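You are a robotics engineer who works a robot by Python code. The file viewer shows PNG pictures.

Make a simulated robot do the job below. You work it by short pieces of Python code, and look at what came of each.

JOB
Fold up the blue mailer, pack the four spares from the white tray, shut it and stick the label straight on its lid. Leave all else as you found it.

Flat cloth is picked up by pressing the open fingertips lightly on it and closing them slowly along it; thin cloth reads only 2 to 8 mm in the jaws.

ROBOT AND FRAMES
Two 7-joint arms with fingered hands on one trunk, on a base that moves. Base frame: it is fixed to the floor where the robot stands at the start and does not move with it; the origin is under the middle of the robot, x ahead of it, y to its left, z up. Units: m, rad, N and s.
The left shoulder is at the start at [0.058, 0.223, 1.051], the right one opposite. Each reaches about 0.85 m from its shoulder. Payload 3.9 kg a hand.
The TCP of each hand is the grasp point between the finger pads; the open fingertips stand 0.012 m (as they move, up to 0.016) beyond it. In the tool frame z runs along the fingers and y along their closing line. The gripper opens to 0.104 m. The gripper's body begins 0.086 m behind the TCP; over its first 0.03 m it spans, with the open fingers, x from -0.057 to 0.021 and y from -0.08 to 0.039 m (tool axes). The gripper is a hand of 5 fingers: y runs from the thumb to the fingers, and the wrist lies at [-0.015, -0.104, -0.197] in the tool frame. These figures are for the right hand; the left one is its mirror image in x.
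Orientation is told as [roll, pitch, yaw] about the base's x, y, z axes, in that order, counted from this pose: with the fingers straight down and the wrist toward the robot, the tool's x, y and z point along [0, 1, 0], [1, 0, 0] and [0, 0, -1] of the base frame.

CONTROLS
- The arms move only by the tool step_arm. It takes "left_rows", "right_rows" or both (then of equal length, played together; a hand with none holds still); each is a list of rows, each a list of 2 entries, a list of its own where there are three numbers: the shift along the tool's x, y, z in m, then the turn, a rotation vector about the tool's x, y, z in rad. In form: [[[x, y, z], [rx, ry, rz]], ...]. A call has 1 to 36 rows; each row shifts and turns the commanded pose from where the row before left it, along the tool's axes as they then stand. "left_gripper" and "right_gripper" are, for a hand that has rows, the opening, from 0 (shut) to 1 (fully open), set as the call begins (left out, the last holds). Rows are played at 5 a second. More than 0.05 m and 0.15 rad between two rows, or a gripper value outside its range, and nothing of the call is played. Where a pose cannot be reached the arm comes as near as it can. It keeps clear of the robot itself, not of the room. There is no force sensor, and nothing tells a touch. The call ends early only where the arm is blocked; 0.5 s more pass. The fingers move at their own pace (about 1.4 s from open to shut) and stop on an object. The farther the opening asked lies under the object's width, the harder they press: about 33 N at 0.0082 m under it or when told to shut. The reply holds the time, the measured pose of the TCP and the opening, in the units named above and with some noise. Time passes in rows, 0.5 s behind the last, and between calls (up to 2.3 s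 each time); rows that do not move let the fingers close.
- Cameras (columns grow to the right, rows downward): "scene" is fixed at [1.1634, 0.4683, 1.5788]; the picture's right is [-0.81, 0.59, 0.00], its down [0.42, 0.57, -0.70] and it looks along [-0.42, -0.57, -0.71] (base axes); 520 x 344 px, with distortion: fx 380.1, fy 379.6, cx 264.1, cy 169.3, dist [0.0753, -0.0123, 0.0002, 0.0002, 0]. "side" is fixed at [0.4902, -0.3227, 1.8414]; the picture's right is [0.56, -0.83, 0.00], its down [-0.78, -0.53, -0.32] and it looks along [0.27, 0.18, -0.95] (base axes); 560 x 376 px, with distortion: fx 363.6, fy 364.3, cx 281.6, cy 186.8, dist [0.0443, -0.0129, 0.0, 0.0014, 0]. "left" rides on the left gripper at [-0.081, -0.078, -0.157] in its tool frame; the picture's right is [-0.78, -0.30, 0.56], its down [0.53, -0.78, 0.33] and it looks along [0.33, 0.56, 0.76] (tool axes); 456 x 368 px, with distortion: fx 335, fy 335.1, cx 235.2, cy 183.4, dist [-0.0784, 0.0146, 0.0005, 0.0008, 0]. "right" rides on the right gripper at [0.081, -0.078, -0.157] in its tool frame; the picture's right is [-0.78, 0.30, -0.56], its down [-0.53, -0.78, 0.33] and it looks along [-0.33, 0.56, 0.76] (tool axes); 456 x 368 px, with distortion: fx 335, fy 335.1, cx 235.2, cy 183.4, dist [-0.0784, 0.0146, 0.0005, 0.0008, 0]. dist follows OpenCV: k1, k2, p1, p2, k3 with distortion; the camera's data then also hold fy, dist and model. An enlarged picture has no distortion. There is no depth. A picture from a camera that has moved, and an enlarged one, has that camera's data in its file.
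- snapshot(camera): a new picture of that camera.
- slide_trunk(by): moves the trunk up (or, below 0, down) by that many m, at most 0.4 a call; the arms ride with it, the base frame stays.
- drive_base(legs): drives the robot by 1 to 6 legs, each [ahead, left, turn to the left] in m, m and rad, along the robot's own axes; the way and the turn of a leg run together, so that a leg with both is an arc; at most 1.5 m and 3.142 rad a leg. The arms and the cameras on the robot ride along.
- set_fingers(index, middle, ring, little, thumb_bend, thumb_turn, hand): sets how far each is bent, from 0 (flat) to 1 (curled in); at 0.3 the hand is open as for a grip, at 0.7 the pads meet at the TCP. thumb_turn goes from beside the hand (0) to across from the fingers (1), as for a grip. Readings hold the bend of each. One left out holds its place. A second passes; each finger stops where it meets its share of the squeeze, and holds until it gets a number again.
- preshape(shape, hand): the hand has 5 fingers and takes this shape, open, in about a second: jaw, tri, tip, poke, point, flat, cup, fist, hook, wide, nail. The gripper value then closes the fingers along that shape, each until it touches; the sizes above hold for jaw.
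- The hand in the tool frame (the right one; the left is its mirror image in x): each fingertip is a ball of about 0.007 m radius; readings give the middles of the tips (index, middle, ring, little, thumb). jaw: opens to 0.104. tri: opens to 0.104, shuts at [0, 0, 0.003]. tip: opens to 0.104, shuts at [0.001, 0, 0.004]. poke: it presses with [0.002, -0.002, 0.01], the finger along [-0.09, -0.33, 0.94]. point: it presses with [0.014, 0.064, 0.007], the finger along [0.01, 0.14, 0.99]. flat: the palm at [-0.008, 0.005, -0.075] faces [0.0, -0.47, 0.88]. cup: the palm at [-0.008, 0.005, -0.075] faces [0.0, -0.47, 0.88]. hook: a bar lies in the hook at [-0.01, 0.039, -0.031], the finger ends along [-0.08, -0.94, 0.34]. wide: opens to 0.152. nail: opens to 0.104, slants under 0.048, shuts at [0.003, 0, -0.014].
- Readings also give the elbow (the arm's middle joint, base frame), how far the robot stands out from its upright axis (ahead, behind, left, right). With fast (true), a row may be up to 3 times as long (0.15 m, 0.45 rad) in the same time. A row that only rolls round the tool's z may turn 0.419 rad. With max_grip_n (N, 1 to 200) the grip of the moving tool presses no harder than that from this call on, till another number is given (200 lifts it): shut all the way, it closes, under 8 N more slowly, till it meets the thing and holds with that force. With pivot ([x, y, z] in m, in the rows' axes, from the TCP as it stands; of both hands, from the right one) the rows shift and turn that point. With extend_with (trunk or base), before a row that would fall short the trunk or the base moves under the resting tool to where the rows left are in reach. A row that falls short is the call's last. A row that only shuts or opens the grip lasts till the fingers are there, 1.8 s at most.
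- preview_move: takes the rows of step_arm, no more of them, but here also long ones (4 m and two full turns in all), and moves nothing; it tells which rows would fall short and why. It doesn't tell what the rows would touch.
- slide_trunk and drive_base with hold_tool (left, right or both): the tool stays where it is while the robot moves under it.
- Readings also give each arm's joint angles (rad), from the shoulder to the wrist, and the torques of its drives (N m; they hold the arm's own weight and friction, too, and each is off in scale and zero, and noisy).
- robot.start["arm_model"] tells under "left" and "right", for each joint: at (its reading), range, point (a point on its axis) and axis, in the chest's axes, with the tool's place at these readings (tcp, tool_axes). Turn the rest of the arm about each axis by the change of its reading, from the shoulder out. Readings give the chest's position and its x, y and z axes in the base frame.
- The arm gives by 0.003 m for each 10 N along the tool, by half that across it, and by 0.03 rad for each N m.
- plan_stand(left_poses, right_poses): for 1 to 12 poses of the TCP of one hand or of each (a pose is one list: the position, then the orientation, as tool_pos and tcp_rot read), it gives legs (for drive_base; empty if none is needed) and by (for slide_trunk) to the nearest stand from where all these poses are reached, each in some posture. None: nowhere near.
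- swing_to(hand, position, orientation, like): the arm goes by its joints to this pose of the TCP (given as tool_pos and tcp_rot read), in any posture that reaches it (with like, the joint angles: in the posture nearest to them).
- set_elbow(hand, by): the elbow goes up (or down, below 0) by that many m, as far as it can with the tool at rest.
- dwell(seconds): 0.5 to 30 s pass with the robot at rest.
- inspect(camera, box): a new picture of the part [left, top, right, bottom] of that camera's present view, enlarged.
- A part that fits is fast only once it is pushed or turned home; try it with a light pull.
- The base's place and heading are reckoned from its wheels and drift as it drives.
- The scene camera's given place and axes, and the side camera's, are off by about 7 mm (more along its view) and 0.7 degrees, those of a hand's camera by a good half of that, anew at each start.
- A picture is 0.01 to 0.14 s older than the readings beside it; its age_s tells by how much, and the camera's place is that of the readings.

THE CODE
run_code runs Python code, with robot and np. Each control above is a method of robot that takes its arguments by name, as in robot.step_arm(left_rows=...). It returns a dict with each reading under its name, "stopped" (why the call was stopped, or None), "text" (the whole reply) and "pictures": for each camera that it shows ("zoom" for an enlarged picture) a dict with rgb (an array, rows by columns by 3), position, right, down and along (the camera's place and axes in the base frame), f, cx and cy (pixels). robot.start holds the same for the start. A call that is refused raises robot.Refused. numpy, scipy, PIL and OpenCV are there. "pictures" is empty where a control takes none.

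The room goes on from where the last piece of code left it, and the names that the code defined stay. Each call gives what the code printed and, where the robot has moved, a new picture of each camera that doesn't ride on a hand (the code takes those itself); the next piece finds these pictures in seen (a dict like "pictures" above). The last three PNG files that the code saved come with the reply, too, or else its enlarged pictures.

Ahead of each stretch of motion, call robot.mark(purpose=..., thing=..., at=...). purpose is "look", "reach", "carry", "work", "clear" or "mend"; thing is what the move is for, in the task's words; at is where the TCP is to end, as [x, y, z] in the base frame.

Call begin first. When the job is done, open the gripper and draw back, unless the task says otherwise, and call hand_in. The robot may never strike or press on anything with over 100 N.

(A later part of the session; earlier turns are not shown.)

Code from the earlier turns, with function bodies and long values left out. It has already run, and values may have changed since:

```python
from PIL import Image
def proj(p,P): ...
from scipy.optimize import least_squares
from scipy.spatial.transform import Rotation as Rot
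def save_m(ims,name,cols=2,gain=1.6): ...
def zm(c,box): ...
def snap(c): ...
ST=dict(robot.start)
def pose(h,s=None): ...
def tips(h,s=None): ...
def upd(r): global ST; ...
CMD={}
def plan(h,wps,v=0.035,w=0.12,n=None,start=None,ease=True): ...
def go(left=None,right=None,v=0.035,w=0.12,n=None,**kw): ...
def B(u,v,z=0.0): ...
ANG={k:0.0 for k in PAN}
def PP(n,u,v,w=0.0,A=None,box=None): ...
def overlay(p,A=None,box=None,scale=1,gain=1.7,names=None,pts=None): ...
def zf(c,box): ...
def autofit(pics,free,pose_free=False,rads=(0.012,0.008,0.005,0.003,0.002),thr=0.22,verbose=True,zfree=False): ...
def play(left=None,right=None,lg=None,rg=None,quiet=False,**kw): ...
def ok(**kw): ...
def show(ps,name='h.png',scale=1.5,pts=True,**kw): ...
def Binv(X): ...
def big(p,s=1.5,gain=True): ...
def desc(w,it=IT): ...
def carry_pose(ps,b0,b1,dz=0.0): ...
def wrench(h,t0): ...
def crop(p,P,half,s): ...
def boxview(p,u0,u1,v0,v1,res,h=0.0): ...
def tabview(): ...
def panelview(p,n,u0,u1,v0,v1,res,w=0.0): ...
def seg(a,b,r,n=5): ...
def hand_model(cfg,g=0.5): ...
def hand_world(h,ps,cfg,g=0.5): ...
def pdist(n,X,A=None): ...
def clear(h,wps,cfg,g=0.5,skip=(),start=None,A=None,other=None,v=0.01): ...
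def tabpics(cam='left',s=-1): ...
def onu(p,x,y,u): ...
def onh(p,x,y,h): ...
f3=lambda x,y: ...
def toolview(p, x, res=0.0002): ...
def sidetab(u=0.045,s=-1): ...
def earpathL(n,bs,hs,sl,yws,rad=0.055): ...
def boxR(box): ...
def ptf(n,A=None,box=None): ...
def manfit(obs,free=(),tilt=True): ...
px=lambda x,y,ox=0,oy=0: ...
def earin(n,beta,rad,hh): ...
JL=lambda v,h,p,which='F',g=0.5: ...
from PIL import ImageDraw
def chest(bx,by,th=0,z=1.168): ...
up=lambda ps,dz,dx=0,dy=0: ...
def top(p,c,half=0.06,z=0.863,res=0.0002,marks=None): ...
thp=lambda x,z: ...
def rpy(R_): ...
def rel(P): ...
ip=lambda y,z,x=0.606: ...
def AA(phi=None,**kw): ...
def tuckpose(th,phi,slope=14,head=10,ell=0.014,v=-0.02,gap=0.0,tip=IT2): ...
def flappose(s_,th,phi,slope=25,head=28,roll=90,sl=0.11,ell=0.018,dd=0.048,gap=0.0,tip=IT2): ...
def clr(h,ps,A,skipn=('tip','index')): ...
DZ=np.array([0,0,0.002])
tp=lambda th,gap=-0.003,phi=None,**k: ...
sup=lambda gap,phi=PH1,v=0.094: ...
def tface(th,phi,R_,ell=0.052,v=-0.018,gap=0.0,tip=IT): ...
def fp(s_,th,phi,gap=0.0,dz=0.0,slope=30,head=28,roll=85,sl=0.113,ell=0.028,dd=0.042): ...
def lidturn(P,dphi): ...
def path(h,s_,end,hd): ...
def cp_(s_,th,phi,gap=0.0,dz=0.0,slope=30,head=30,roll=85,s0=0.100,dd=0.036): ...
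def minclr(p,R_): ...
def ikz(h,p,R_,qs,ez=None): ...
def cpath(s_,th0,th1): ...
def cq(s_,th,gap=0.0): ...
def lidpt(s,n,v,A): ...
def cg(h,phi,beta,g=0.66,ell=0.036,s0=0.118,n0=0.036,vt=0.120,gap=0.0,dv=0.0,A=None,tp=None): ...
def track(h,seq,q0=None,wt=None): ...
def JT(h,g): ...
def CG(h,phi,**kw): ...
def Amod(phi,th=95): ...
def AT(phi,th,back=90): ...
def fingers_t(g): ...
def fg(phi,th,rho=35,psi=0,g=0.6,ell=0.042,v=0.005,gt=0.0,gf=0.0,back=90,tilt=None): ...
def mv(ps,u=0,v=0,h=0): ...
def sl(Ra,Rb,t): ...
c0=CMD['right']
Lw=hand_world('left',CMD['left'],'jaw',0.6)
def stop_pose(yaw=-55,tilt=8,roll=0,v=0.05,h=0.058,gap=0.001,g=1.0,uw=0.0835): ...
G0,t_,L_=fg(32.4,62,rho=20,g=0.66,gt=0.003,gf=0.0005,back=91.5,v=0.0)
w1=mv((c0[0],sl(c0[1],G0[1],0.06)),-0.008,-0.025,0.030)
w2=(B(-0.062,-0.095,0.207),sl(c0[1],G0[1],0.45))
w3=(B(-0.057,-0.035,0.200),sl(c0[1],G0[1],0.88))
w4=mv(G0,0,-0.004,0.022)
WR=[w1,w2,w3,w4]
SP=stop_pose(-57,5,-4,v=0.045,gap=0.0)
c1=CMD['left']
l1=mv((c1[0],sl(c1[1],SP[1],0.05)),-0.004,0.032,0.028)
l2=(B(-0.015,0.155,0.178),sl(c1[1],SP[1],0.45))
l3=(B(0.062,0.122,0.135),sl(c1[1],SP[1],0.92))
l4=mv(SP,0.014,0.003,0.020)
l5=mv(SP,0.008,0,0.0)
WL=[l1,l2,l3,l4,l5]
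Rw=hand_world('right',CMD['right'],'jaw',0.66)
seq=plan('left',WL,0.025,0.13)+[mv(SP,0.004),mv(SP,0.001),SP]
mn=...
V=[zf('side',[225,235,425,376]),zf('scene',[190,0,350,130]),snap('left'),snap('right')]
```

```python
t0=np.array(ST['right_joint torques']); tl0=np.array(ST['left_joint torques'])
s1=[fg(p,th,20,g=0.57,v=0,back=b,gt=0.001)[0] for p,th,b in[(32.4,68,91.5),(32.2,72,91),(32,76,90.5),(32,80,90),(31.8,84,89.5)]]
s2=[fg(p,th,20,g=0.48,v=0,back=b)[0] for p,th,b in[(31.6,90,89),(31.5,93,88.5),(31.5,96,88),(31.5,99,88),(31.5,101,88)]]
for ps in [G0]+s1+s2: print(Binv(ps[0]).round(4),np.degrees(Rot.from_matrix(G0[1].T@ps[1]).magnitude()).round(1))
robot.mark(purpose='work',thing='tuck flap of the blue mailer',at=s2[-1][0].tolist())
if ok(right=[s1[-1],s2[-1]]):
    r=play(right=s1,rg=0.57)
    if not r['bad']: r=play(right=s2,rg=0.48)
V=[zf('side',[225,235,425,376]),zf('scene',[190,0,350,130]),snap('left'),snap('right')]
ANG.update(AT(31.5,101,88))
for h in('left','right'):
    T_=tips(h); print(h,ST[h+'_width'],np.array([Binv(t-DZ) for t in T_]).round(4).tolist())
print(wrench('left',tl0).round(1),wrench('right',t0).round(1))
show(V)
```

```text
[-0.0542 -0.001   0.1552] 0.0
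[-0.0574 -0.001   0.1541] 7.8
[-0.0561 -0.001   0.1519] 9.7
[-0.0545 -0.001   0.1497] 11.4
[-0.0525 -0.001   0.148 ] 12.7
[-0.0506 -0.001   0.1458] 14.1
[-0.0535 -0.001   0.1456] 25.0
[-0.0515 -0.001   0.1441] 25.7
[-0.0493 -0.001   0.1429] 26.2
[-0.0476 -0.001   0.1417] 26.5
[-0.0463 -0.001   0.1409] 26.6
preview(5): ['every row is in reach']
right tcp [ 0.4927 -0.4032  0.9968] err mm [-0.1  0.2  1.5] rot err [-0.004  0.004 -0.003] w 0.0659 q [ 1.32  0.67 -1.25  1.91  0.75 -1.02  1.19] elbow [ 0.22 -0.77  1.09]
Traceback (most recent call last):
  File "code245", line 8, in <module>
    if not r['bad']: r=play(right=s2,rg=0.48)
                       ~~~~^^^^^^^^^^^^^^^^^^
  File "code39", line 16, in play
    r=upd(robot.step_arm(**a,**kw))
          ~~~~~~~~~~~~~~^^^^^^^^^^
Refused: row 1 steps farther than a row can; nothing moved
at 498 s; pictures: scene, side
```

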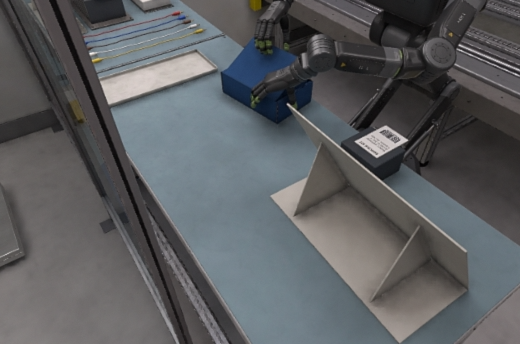

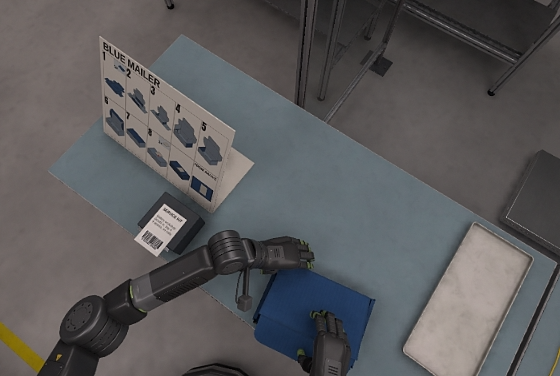

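```python
V=[zf('side',[225,235,425,376]),zf('scene',[190,0,350,130]),snap('left'),snap('right')]
ANG.update(AT(32.5,80,90))
for h in('left','right'):
    T_=tips(h); p,Rm=pose(h); print(h,ST[h+'_width'],np.array([Binv(t-DZ) for t in T_]).round(4).tolist(),((T_-p)@Rm).round(4).tolist())
print(wrench('left',tl0).round(1),wrench('right',t0).round(1))
show(V)
```

```text
left 0.102 [[0.0918, 0.0467, 0.0584], [0.106, 0.0561, 0.0567], [0.1209, 0.0653, 0.0589], [0.1332, 0.0752, 0.0767], [0.0326, 0.1501, 0.0491]] [[-0.0059, 0.0588, 0.0028], [0.0112, 0.0585, 0.0033], [0.0285, 0.0591, -0.0001], [0.043, 0.059, -0.019], [0.0006, -0.0605, 0.0011]]
right 0.0659 [[-0.0147, 0.0064, 0.1531], [-0.0132, -0.0097, 0.1471], [-0.0132, -0.0261, 0.1463], [-0.0109, -0.0452, 0.1527], [-0.0949, -0.0003, 0.1306]] [[0.0063, 0.0367, 0.0043], [-0.011, 0.0367, 0.0046], [-0.0267, 0.0365, -0.0002], [-0.0428, 0.0404, -0.0119], [-0.0005, -0.0465, 0.0026]]
[ 0.9 -1.8 -0.6] [-3.  -2.1 -0.8]
at 499 s; pictures: h.png
```

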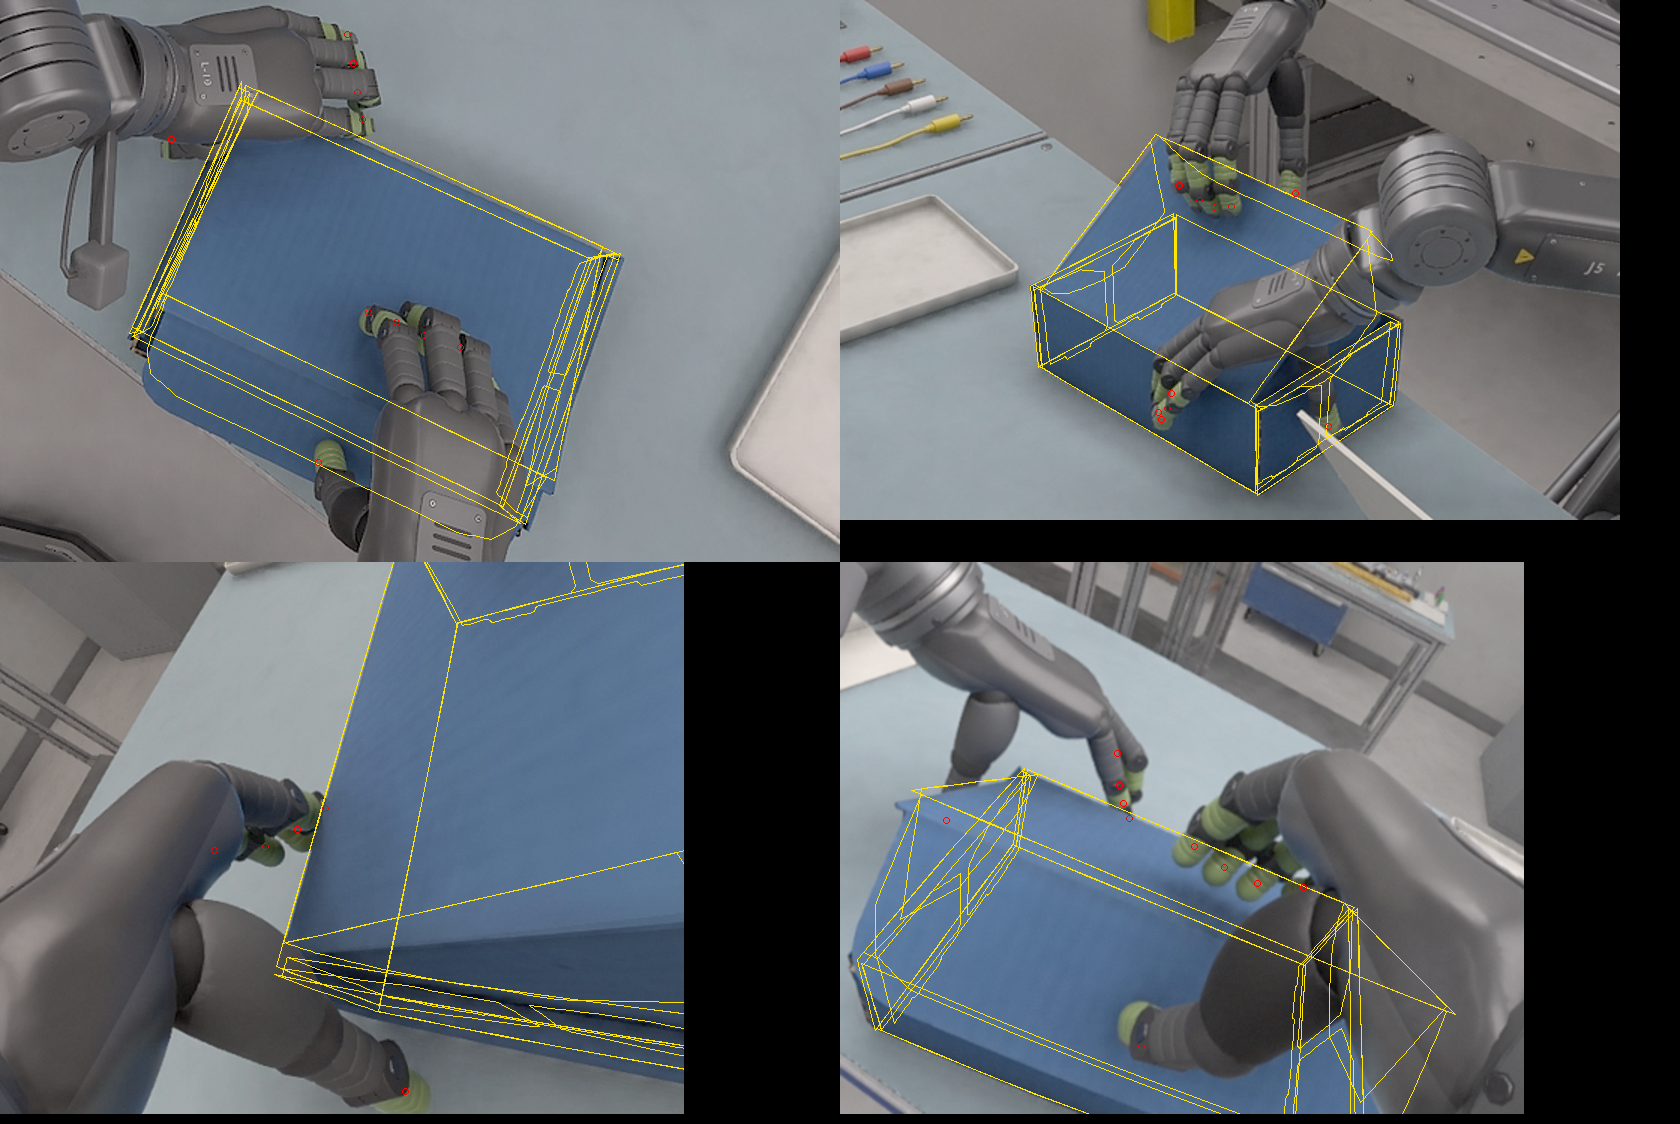

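```python
upd(robot.dwell(seconds=0.5))
V=[zf('side',[225,235,425,376]),zf('scene',[190,0,350,130]),snap('left'),snap('right')]
for h in('left','right'):
    T_=tips(h); p,Rm=pose(h); print(h,ST[h+'_width'],np.array([Binv(t-DZ) for t in T_]).round(4).tolist(),((T_-p)@Rm).round(4).tolist())
print(wrench('left',tl0).round(1),wrench('right',t0).round(1))
for ph,th in((28,76),(25,74),(31,76)):
    ANG.update(AT(ph,th,91)); autofit(V,['back','lid','tuck'],pose_free=False,rads=(0.006,0.004,0.003,0.002)); print('phi',180-ANG['back']-ANG['lid'])
show(V)
```

```text
left 0.0988 [[0.0909, 0.0475, 0.058], [0.1061, 0.0558, 0.0569], [0.1209, 0.065, 0.0591], [0.1333, 0.0751, 0.0768], [0.0324, 0.1496, 0.0493]] [[-0.0061, 0.0573, 0.0033], [0.0112, 0.0585, 0.0033], [0.0285, 0.0591, -0.0001], [0.043, 0.059, -0.019], [0.0006, -0.0605, 0.0011]]
right 0.059 [[-0.0156, 0.0057, 0.1525], [-0.014, -0.0105, 0.1466], [-0.014, -0.0269, 0.1458], [-0.0117, -0.046, 0.1521], [-0.0862, -0.0011, 0.1322]] [[0.0063, 0.0367, 0.0043], [-0.011, 0.0367, 0.0046], [-0.0267, 0.0365, -0.0002], [-0.0428, 0.0404, -0.0119], [-0.0006, -0.0368, 0.0031]]
[ 1.1 -1.7 -0.9] [ 0.3 -1.  -0.4]
fit {'back': (91.9, 68), 'lid': (56.1, 78), 'tuck': (72.7, 17)} box [ 0.5425 -0.3937  0.8495] 0.1723 n [85, 123, 48, 97] med mm 0.49
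phi 32.01979112169601
fit {'back': (91.9, 68), 'lid': (59.0, 101), 'tuck': (73.8, 34)} box [ 0.5425 -0.3937  0.8495] 0.1723 n [86, 166, 48, 77] med mm 0.51
phi 29.149055004656113
fit {'back': (91.9, 68), 'lid': (56.1, 78), 'tuck': (72.7, 17)} box [ 0.5425 -0.3937  0.8495] 0.1723 n [85, 123, 48, 97] med mm 0.49
phi 32.019432093996144
at 500 s; pictures: scene, side, h.png
```

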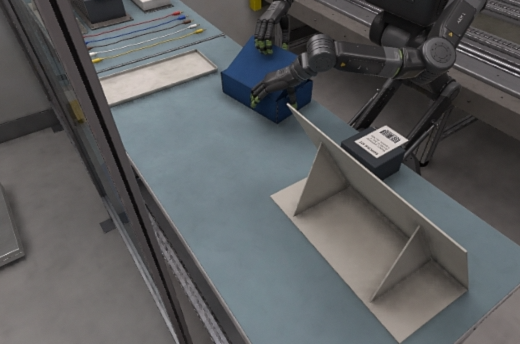

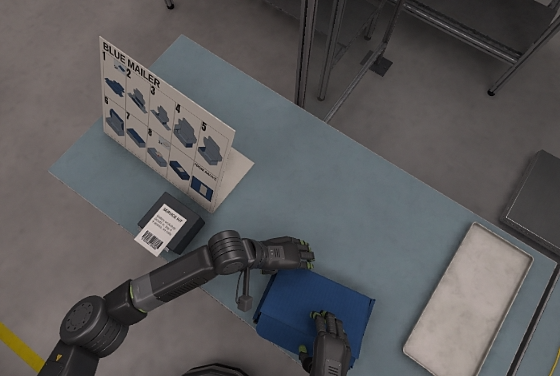

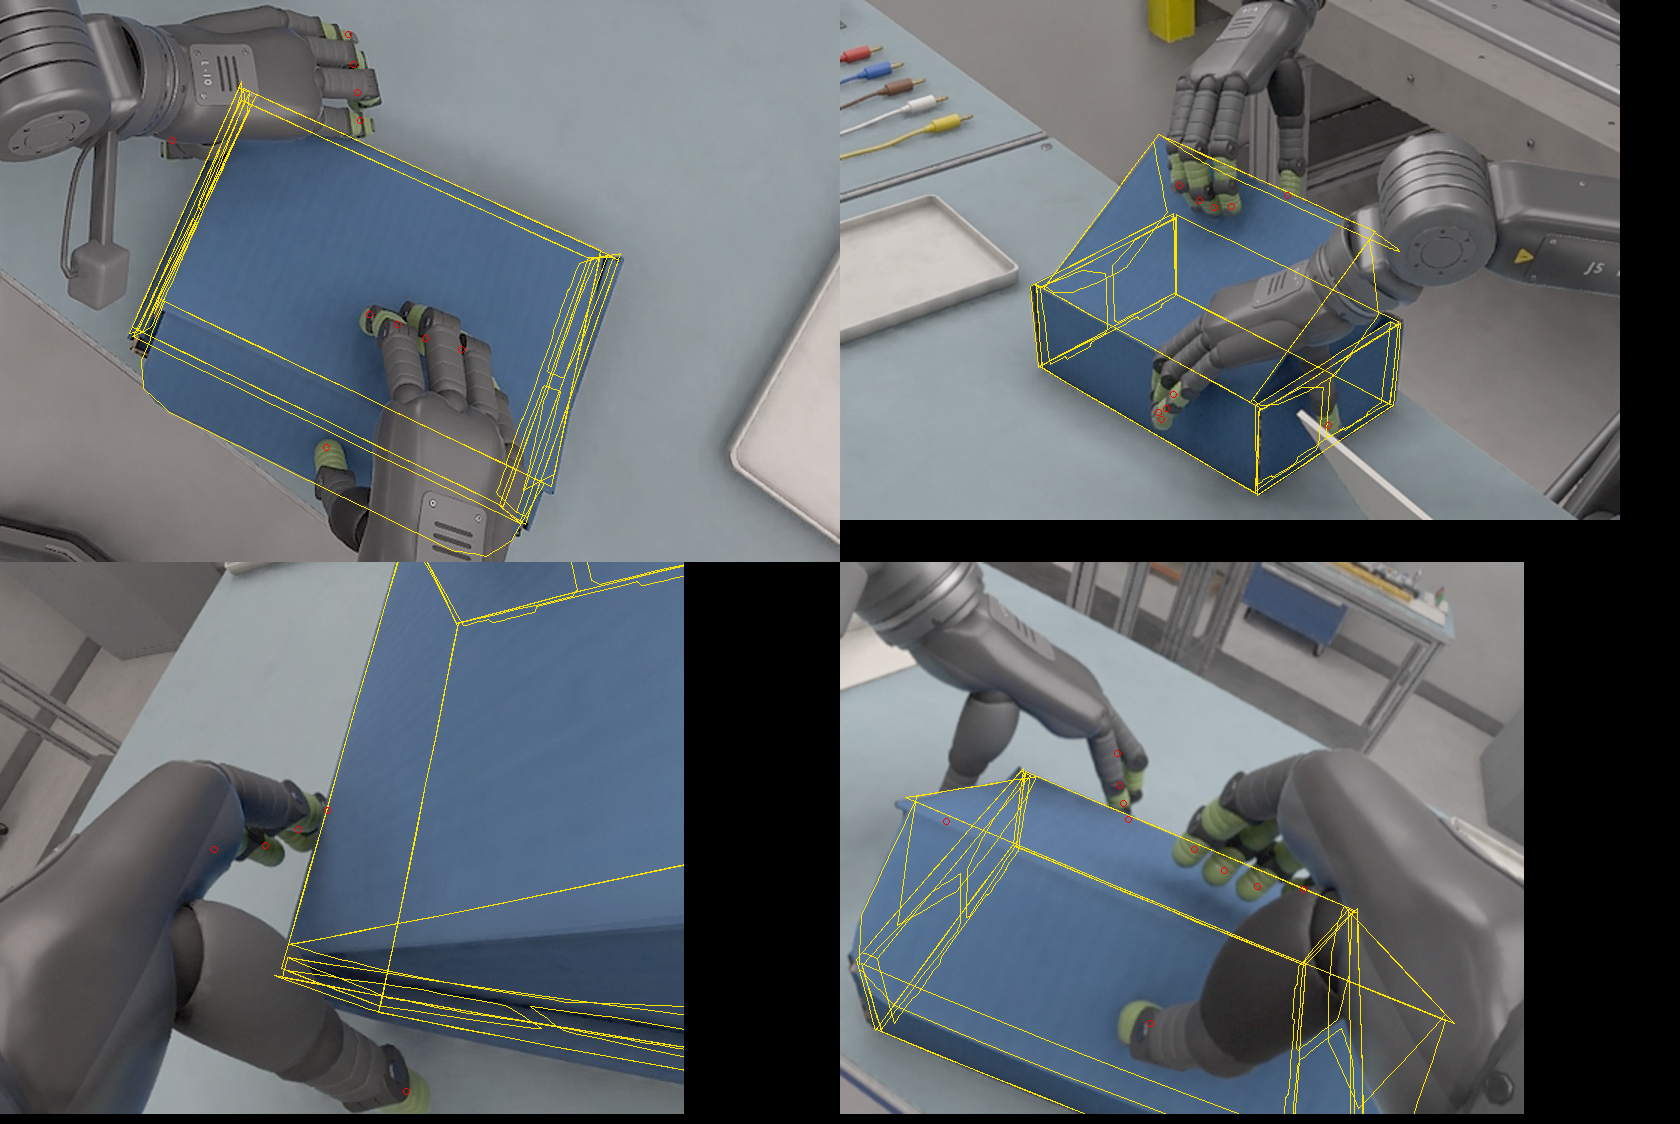

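```python
p=V[2]; img=big(p,2); im=Image.fromarray(img); d=ImageDraw.Draw(im)
for ph in(24,27,30,33):
    A=AT(ph,74,92); q=proj(p,np.array([PP('lid',0.1555+s,0.1125,-0.001,A) for s in np.linspace(0.04,0.12,9)]))*2+0.5
    for x,y in q: d.ellipse([x-1.5,y-1.5,x+1.5,y+1.5],fill=(255,255,0))
    d.text(tuple(q[2]+[0,-12]),str(ph),fill=(255,255,0))
z=zm('right',[0,100,300,368]); 
save_m([np.array(im),big(z,1)],'h.png',2,1)
```

```text
at 500 s; pictures: h.png
```

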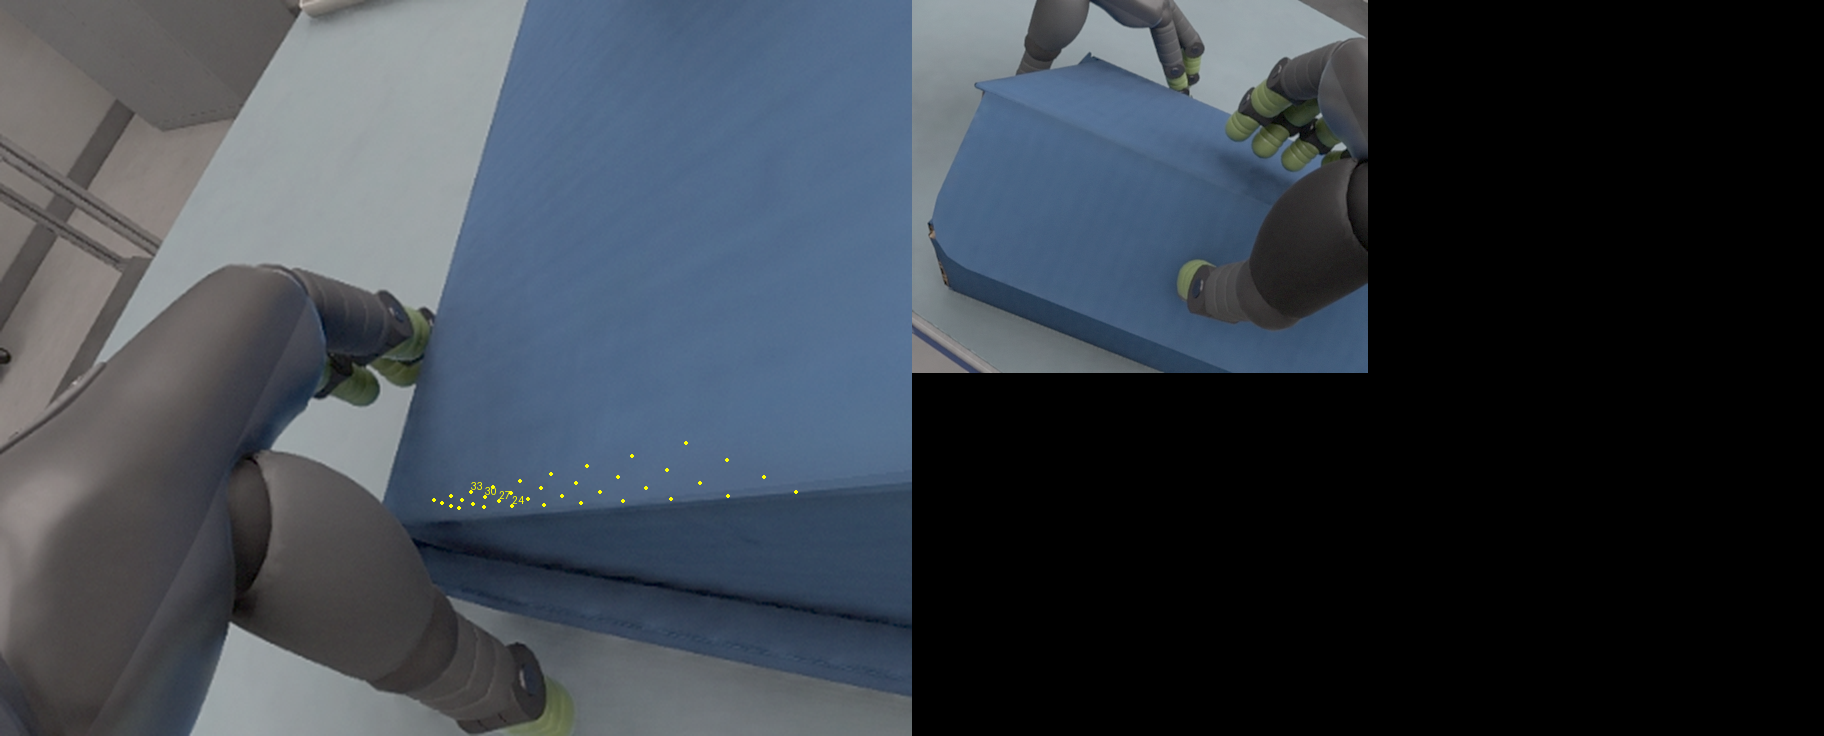

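```python
H0,t_,L_=fg(35,59,rho=18,g=0.88,ell=0.054,gt=0.002,back=92,v=0.0); print(t_,Binv(H0[0]),(L_[:,0]-0.1555).round(3),Binv(H0[0]+H0[1]@fingers_t(0.88)[1]-DZ))
for ph,th in((35,70),(34,80),(33,90),(32,101),(27,101)):
    ps,t,L=fg(ph,th,rho=18,g=0.88,ell=0.052,back=90,v=0); print(ph,th,round(t,1),(L[:,0]-0.1555).round(3),Binv(ps[0]+ps[1]@fingers_t(0.88)[1]-DZ).round(4))
Lw=hand_world('left',CMD['left'],'jaw',1.0); print(clear('right',[H0],'jaw',g=0.88,other=Lw,A=AT(30,70,92)))
robot.mark(purpose='mend',thing='tuck flap of the blue mailer',at=H0[0].tolist())
if ok(right=[H0]): r=go(right=[H0],v=0.006,w=0.06,rg=0.88)
V=[zf('side',[225,235,425,376]),zf('scene',[190,0,350,130]),snap('left'),snap('right')]
ANG.update(AT(35,60,92))
def state():
    for h in('left','right'):
        T_=tips(h); p,Rm=pose(h); print(h,ST[h+'_width'],np.array([Binv(t-DZ) for t in T_])[[0,2,4]].round(4).tolist(),'y',((T_-p)@Rm)[:,1].round(4).tolist())
state(); show(V)
```

```text
-4.3135825455722046 [-0.05053507 -0.00092705  0.1544235 ] [0.1   0.098 0.097 0.1  ] [-1.04237728e-01 -4.05926218e-17  1.53612952e-01]
35 70 -1.1 [0.093 0.09  0.089 0.092] [-0.0956 -0.      0.1431]
34 80 2.4 [0.087 0.084 0.083 0.087] [-0.092   0.      0.1321]
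33 90 5.0 [0.08  0.077 0.076 0.08 ] [-0.0869 -0.      0.1222]
32 101 6.5 [0.07  0.067 0.066 0.07 ] [-0.0795 -0.      0.1132]
27 101 11.5 [0.07  0.067 0.066 0.07 ] [-0.0821  0.      0.0993]
{'tuck': ('0.0029', 'thumb', '0'), 'lid': ('0.0084', 'fing', '5')}
preview(4): ['every row is in reach']
right tcp [ 0.4929 -0.4037  1.0055] err mm [ 0.1 -0.5  1.6] rot err [-0.002 -0.006 -0.   ] w 0.0924 q [ 1.48  0.55 -1.26  1.66  1.17 -1.24  1.02] elbow [ 0.25 -0.74  1.12]
left 0.0968 [[0.0907, 0.0477, 0.0577], [0.1208, 0.0652, 0.0588], [0.0324, 0.1499, 0.0485]] y [0.0573, 0.0585, 0.0591, 0.059, -0.0605]
right 0.0924 [[0.0022, 0.0058, 0.1477], [0.0031, -0.0271, 0.1417], [-0.105, -0.0008, 0.1541]] y [0.0531, 0.052, 0.0544, 0.0538, -0.0543]
at 502 s; pictures: scene, side, h.png
```

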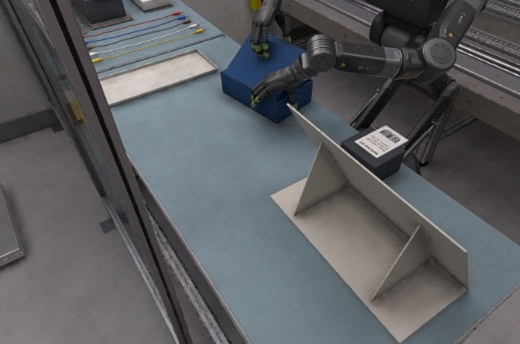

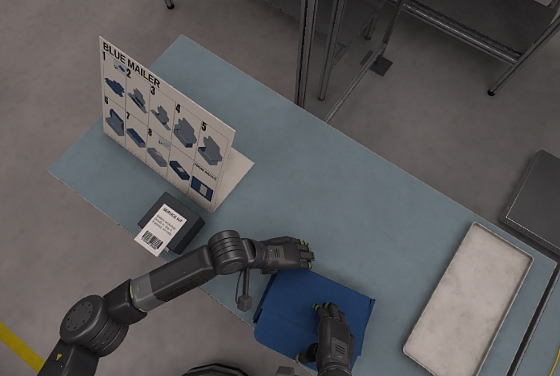

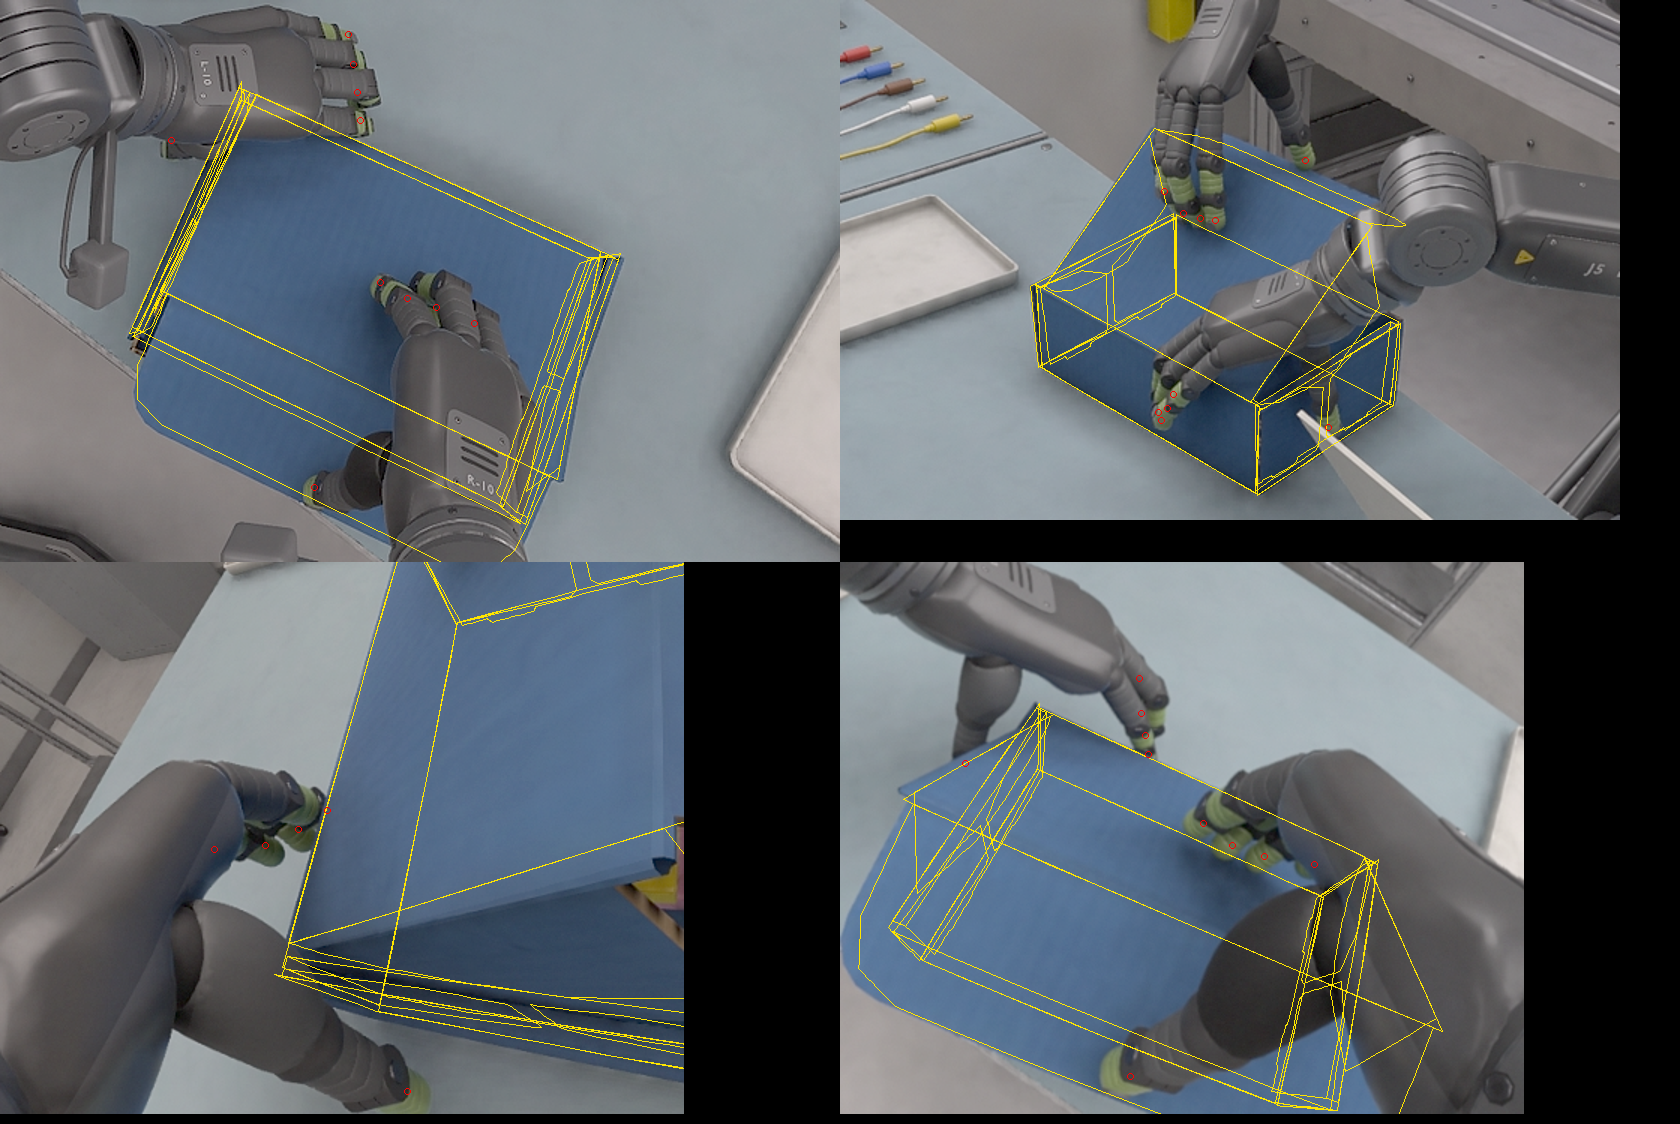

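```python
ks=[(35.5,61,92),(35.5,64,92),(35.5,68,92),(35.5,72,91.5),(35.5,76,91),(35.3,80,90.5),(35,84,90),(34.6,88,89.5),(34.2,92,89),(33.8,95,88.5),(33.4,98,88),(33,100,88),(33,101,88)]
s1=[fg(p,th,18,g=0.88,ell=0.052,v=0,back=b,gf=min(0.003,0.0005*i))[0] for i,(p,th,b) in enumerate(ks)]
robot.mark(purpose='work',thing='tuck flap of the blue mailer',at=s1[-1][0].tolist())
Lw=hand_world('left',CMD['left'],'jaw',1.0); print(clear('right',[s1[-1]],'jaw',g=0.88,start=s1[-2],other=Lw,A=AT(33,101,88)))
if ok(right=s1[::4]): r=play(right=s1+[s1[-1]]*5)
V=[zf('side',[225,235,425,376]),zf('scene',[190,0,350,130]),snap('left'),snap('right')]
ANG.update(AT(33,98,89))
state(); print(wrench('left',tl0).round(1),wrench('right',t0).round(1)); show(V)
```

```text
{'lid': ('0.0031', 'fing', '0'), 'tuck': ('0.0', 'thumb', '0')}
preview(2): ['every row is in reach']
right tcp [ 0.5196 -0.3981  0.9782] err mm [0.  0.5 0.9] rot err [-0.003  0.003 -0.002] w 0.094 q [ 1.38  0.57 -1.28  1.7   0.92 -1.05  1.07] elbow [ 0.24 -0.75  1.1 ]
left 0.1013 [[0.089, 0.0514, 0.0568], [0.1202, 0.0637, 0.0602], [0.0314, 0.1474, 0.0505]] y [0.052, 0.0585, 0.0591, 0.059, -0.06]
right 0.094 [[0.0297, 0.0067, 0.1309], [0.0317, -0.0262, 0.1252], [-0.0767, 0.0002, 0.1161]] y [0.0531, 0.052, 0.0544, 0.0538, -0.0543]
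[-2.6  0.4 -1.9] [-0.6 -1.4  1.1]
at 506 s; pictures: scene, side, h.png
```

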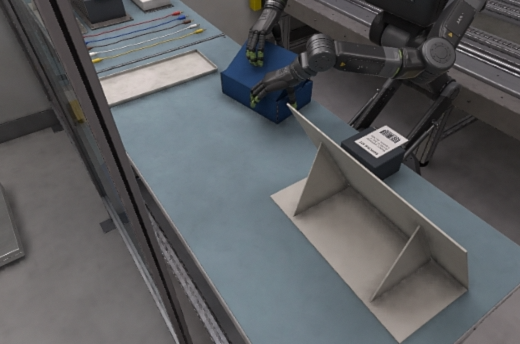

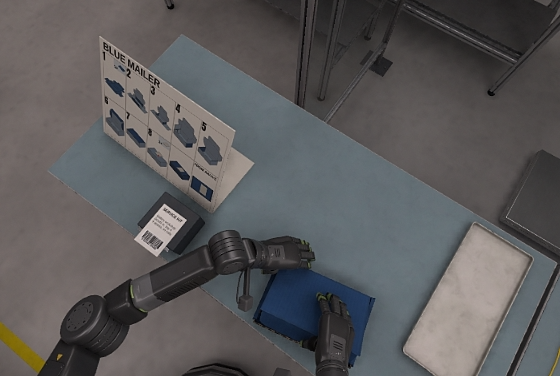

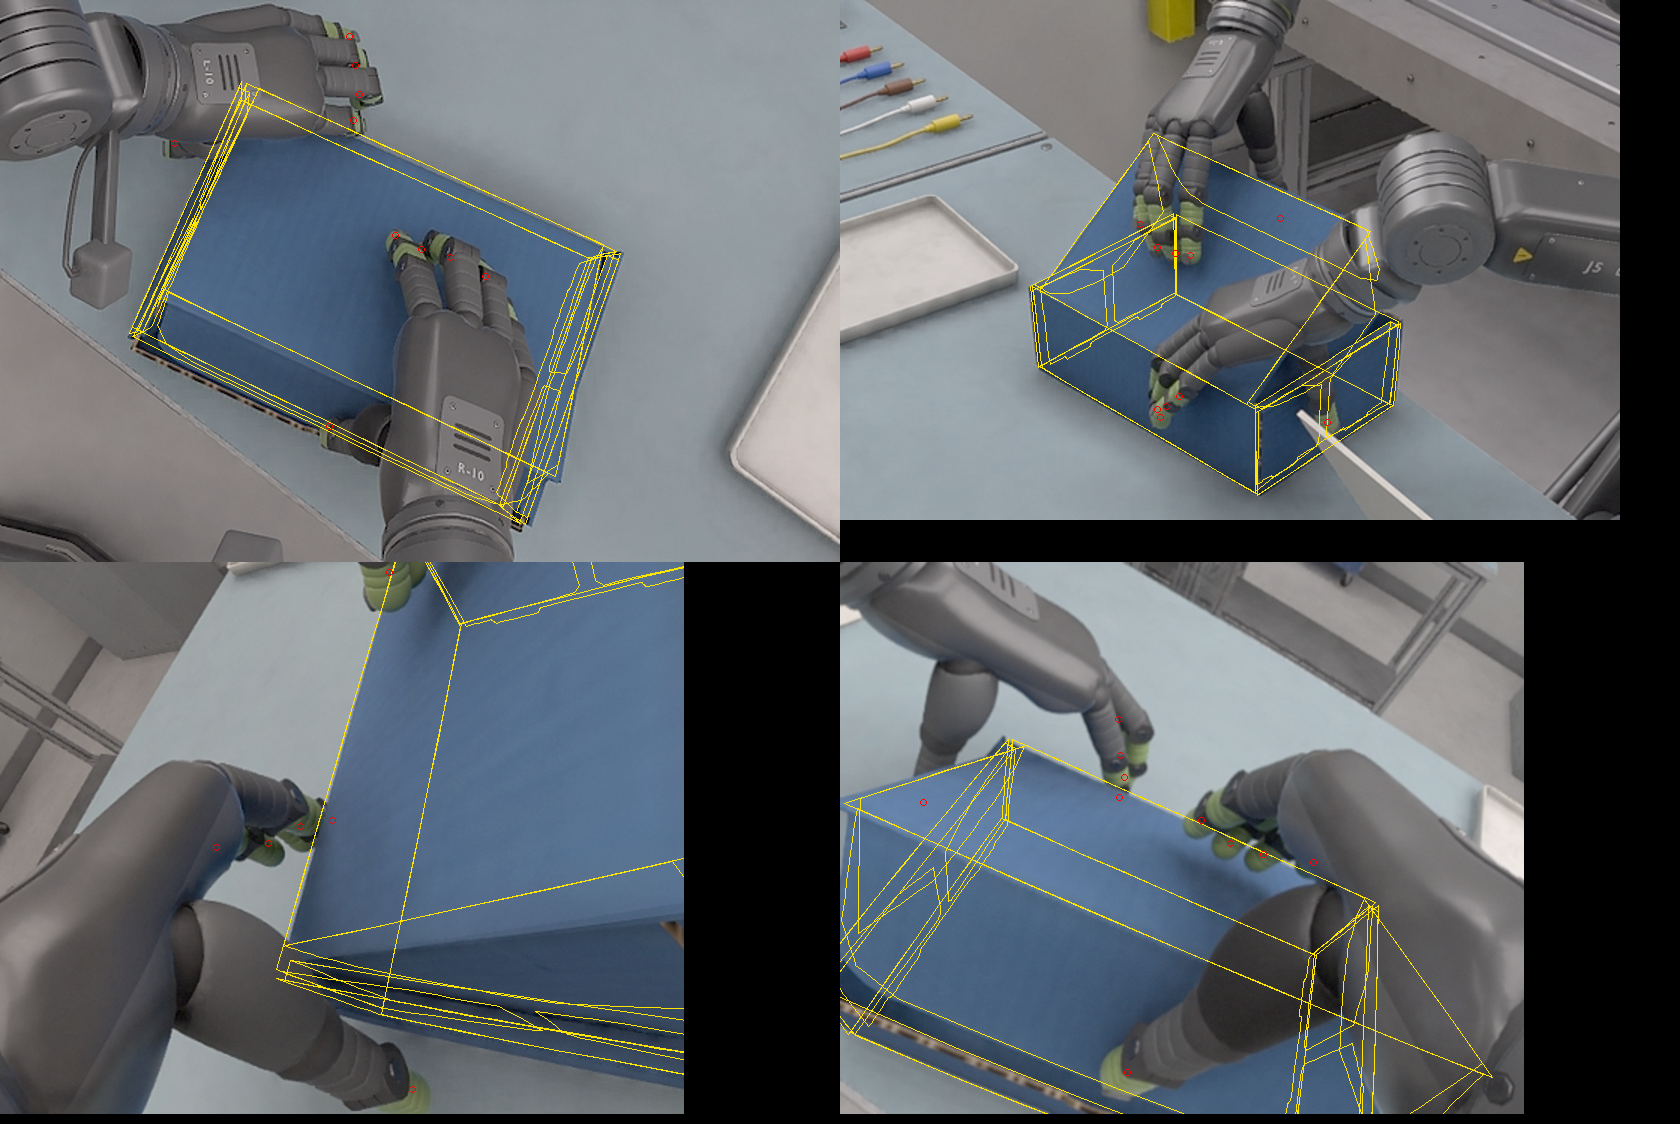

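```python
Z=[zf('side',[248,300,318,350]),zf('side',[320,315,390,365]),zm('right',[0,200,230,368]),snap('left')]
ANG.update(AT(30,100,90)); ANG['front']=86
save_m([big(z,1.5) for z in Z[:3]]+[overlay(Z[2],scale=1.5)],'h.png',2,1)
```

```text
at 506 s; pictures: h.png
```

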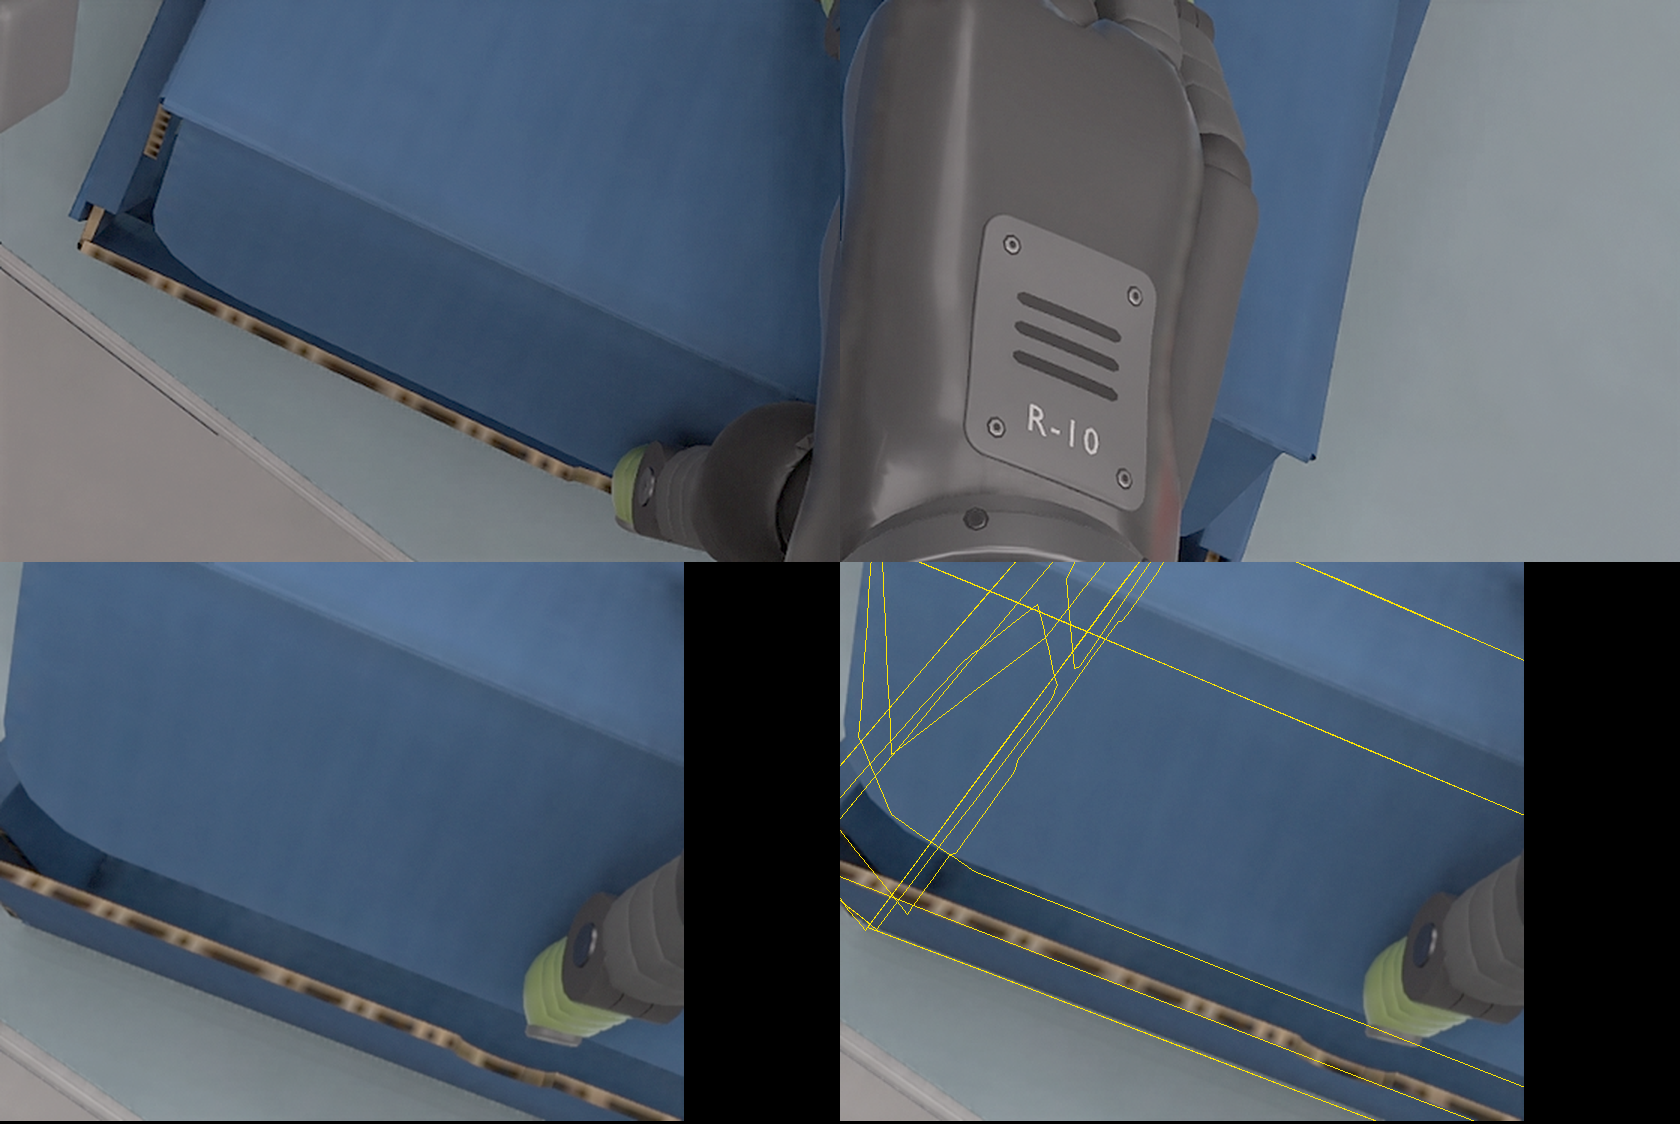

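```python
Tt=fingers_t(0.88)[1]; Tc=CMD['right'][0]+CMD['right'][1]@Tt-DZ
s_=least_squares(lambda x:(PP('tuck',0.31+x[1],0,-0.0095,AT(29.5,x[0],89))-Tc)*1000,[100,0.045],x_scale=[1,0.001]); th_c,ell_c=s_.x; print(s_.x,s_.fun.round(2))
ks=[(29,0.6,0.010),(28,1.3,0.008),(26.7,1.6,0.006),(25.3,1.6,0.004),(24,1.5,0.003),(22.7,1.0,0.002),(21.9,0.5,0.001),(21.5,0.0,0.001)]
o=[fg(p,th_c+dth,18,g=0.88,ell=ell_c,v=0,back=89,gf=gf) for p,dth,gf in ks]; s1=[x[0] for x in o]; print([round(x[1],1) for x in o], np.degrees(Rot.from_matrix(CMD['right'][1].T@s1[0][1]).magnitude()),np.linalg.norm(s1[0][0]-CMD['right'][0]))
print(Binv(s1[-1][0]+s1[-1][1]@Tt-DZ))
robot.mark(purpose='work',thing='tuck flap of the blue mailer',at=s1[-1][0].tolist())
if ok(right=s1[::3]): r=play(right=s1)
Z=[zf('side',[240,280,380,370]),zf('scene',[200,20,340,130]),snap('left'),zm('right',[0,130,300,368])]
ANG.update(AT(21.5,99,89)); ANG['front']=86
state(); print(wrench('left',tl0).round(1),wrench('right',t0).round(1))
save_m([big(z,1.5) for z in Z],'h.png',2,1)
```

```text
[1.01278337e+02 4.16833066e-02] [-0. -0.  0.]
[9.4, 9.1, 9.2, 9.3, 10.0, 10.7, 10.8, 11.2] 1.9373493182129553 0.00036548352653849553
[-8.01606146e-02 -9.60059005e-18  9.37768948e-02]
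preview(1): ['every row is in reach']
right tcp [ 0.5148 -0.3997  0.9616] err mm [-0.1 -0.3  3.1] rot err [-0.002  0.004 -0.006] w 0.0902 q [ 1.32  0.6  -1.31  1.76  0.78 -0.99  1.14] elbow [ 0.23 -0.76  1.09]
left 0.1008 [[0.0879, 0.0535, 0.056], [0.1222, 0.0648, 0.0592], [0.0334, 0.1485, 0.0495]] y [0.0495, 0.0585, 0.0591, 0.059, -0.06]
right 0.0902 [[0.0244, 0.0058, 0.1177], [0.0266, -0.0272, 0.1121], [-0.0809, -0.0003, 0.0961]] y [0.0531, 0.052, 0.0544, 0.0538, -0.0543]
[-0.3 -1.9 -2.4] [-2.6 -1.6  1.9]
at 509 s; pictures: scene, side, h.png
```

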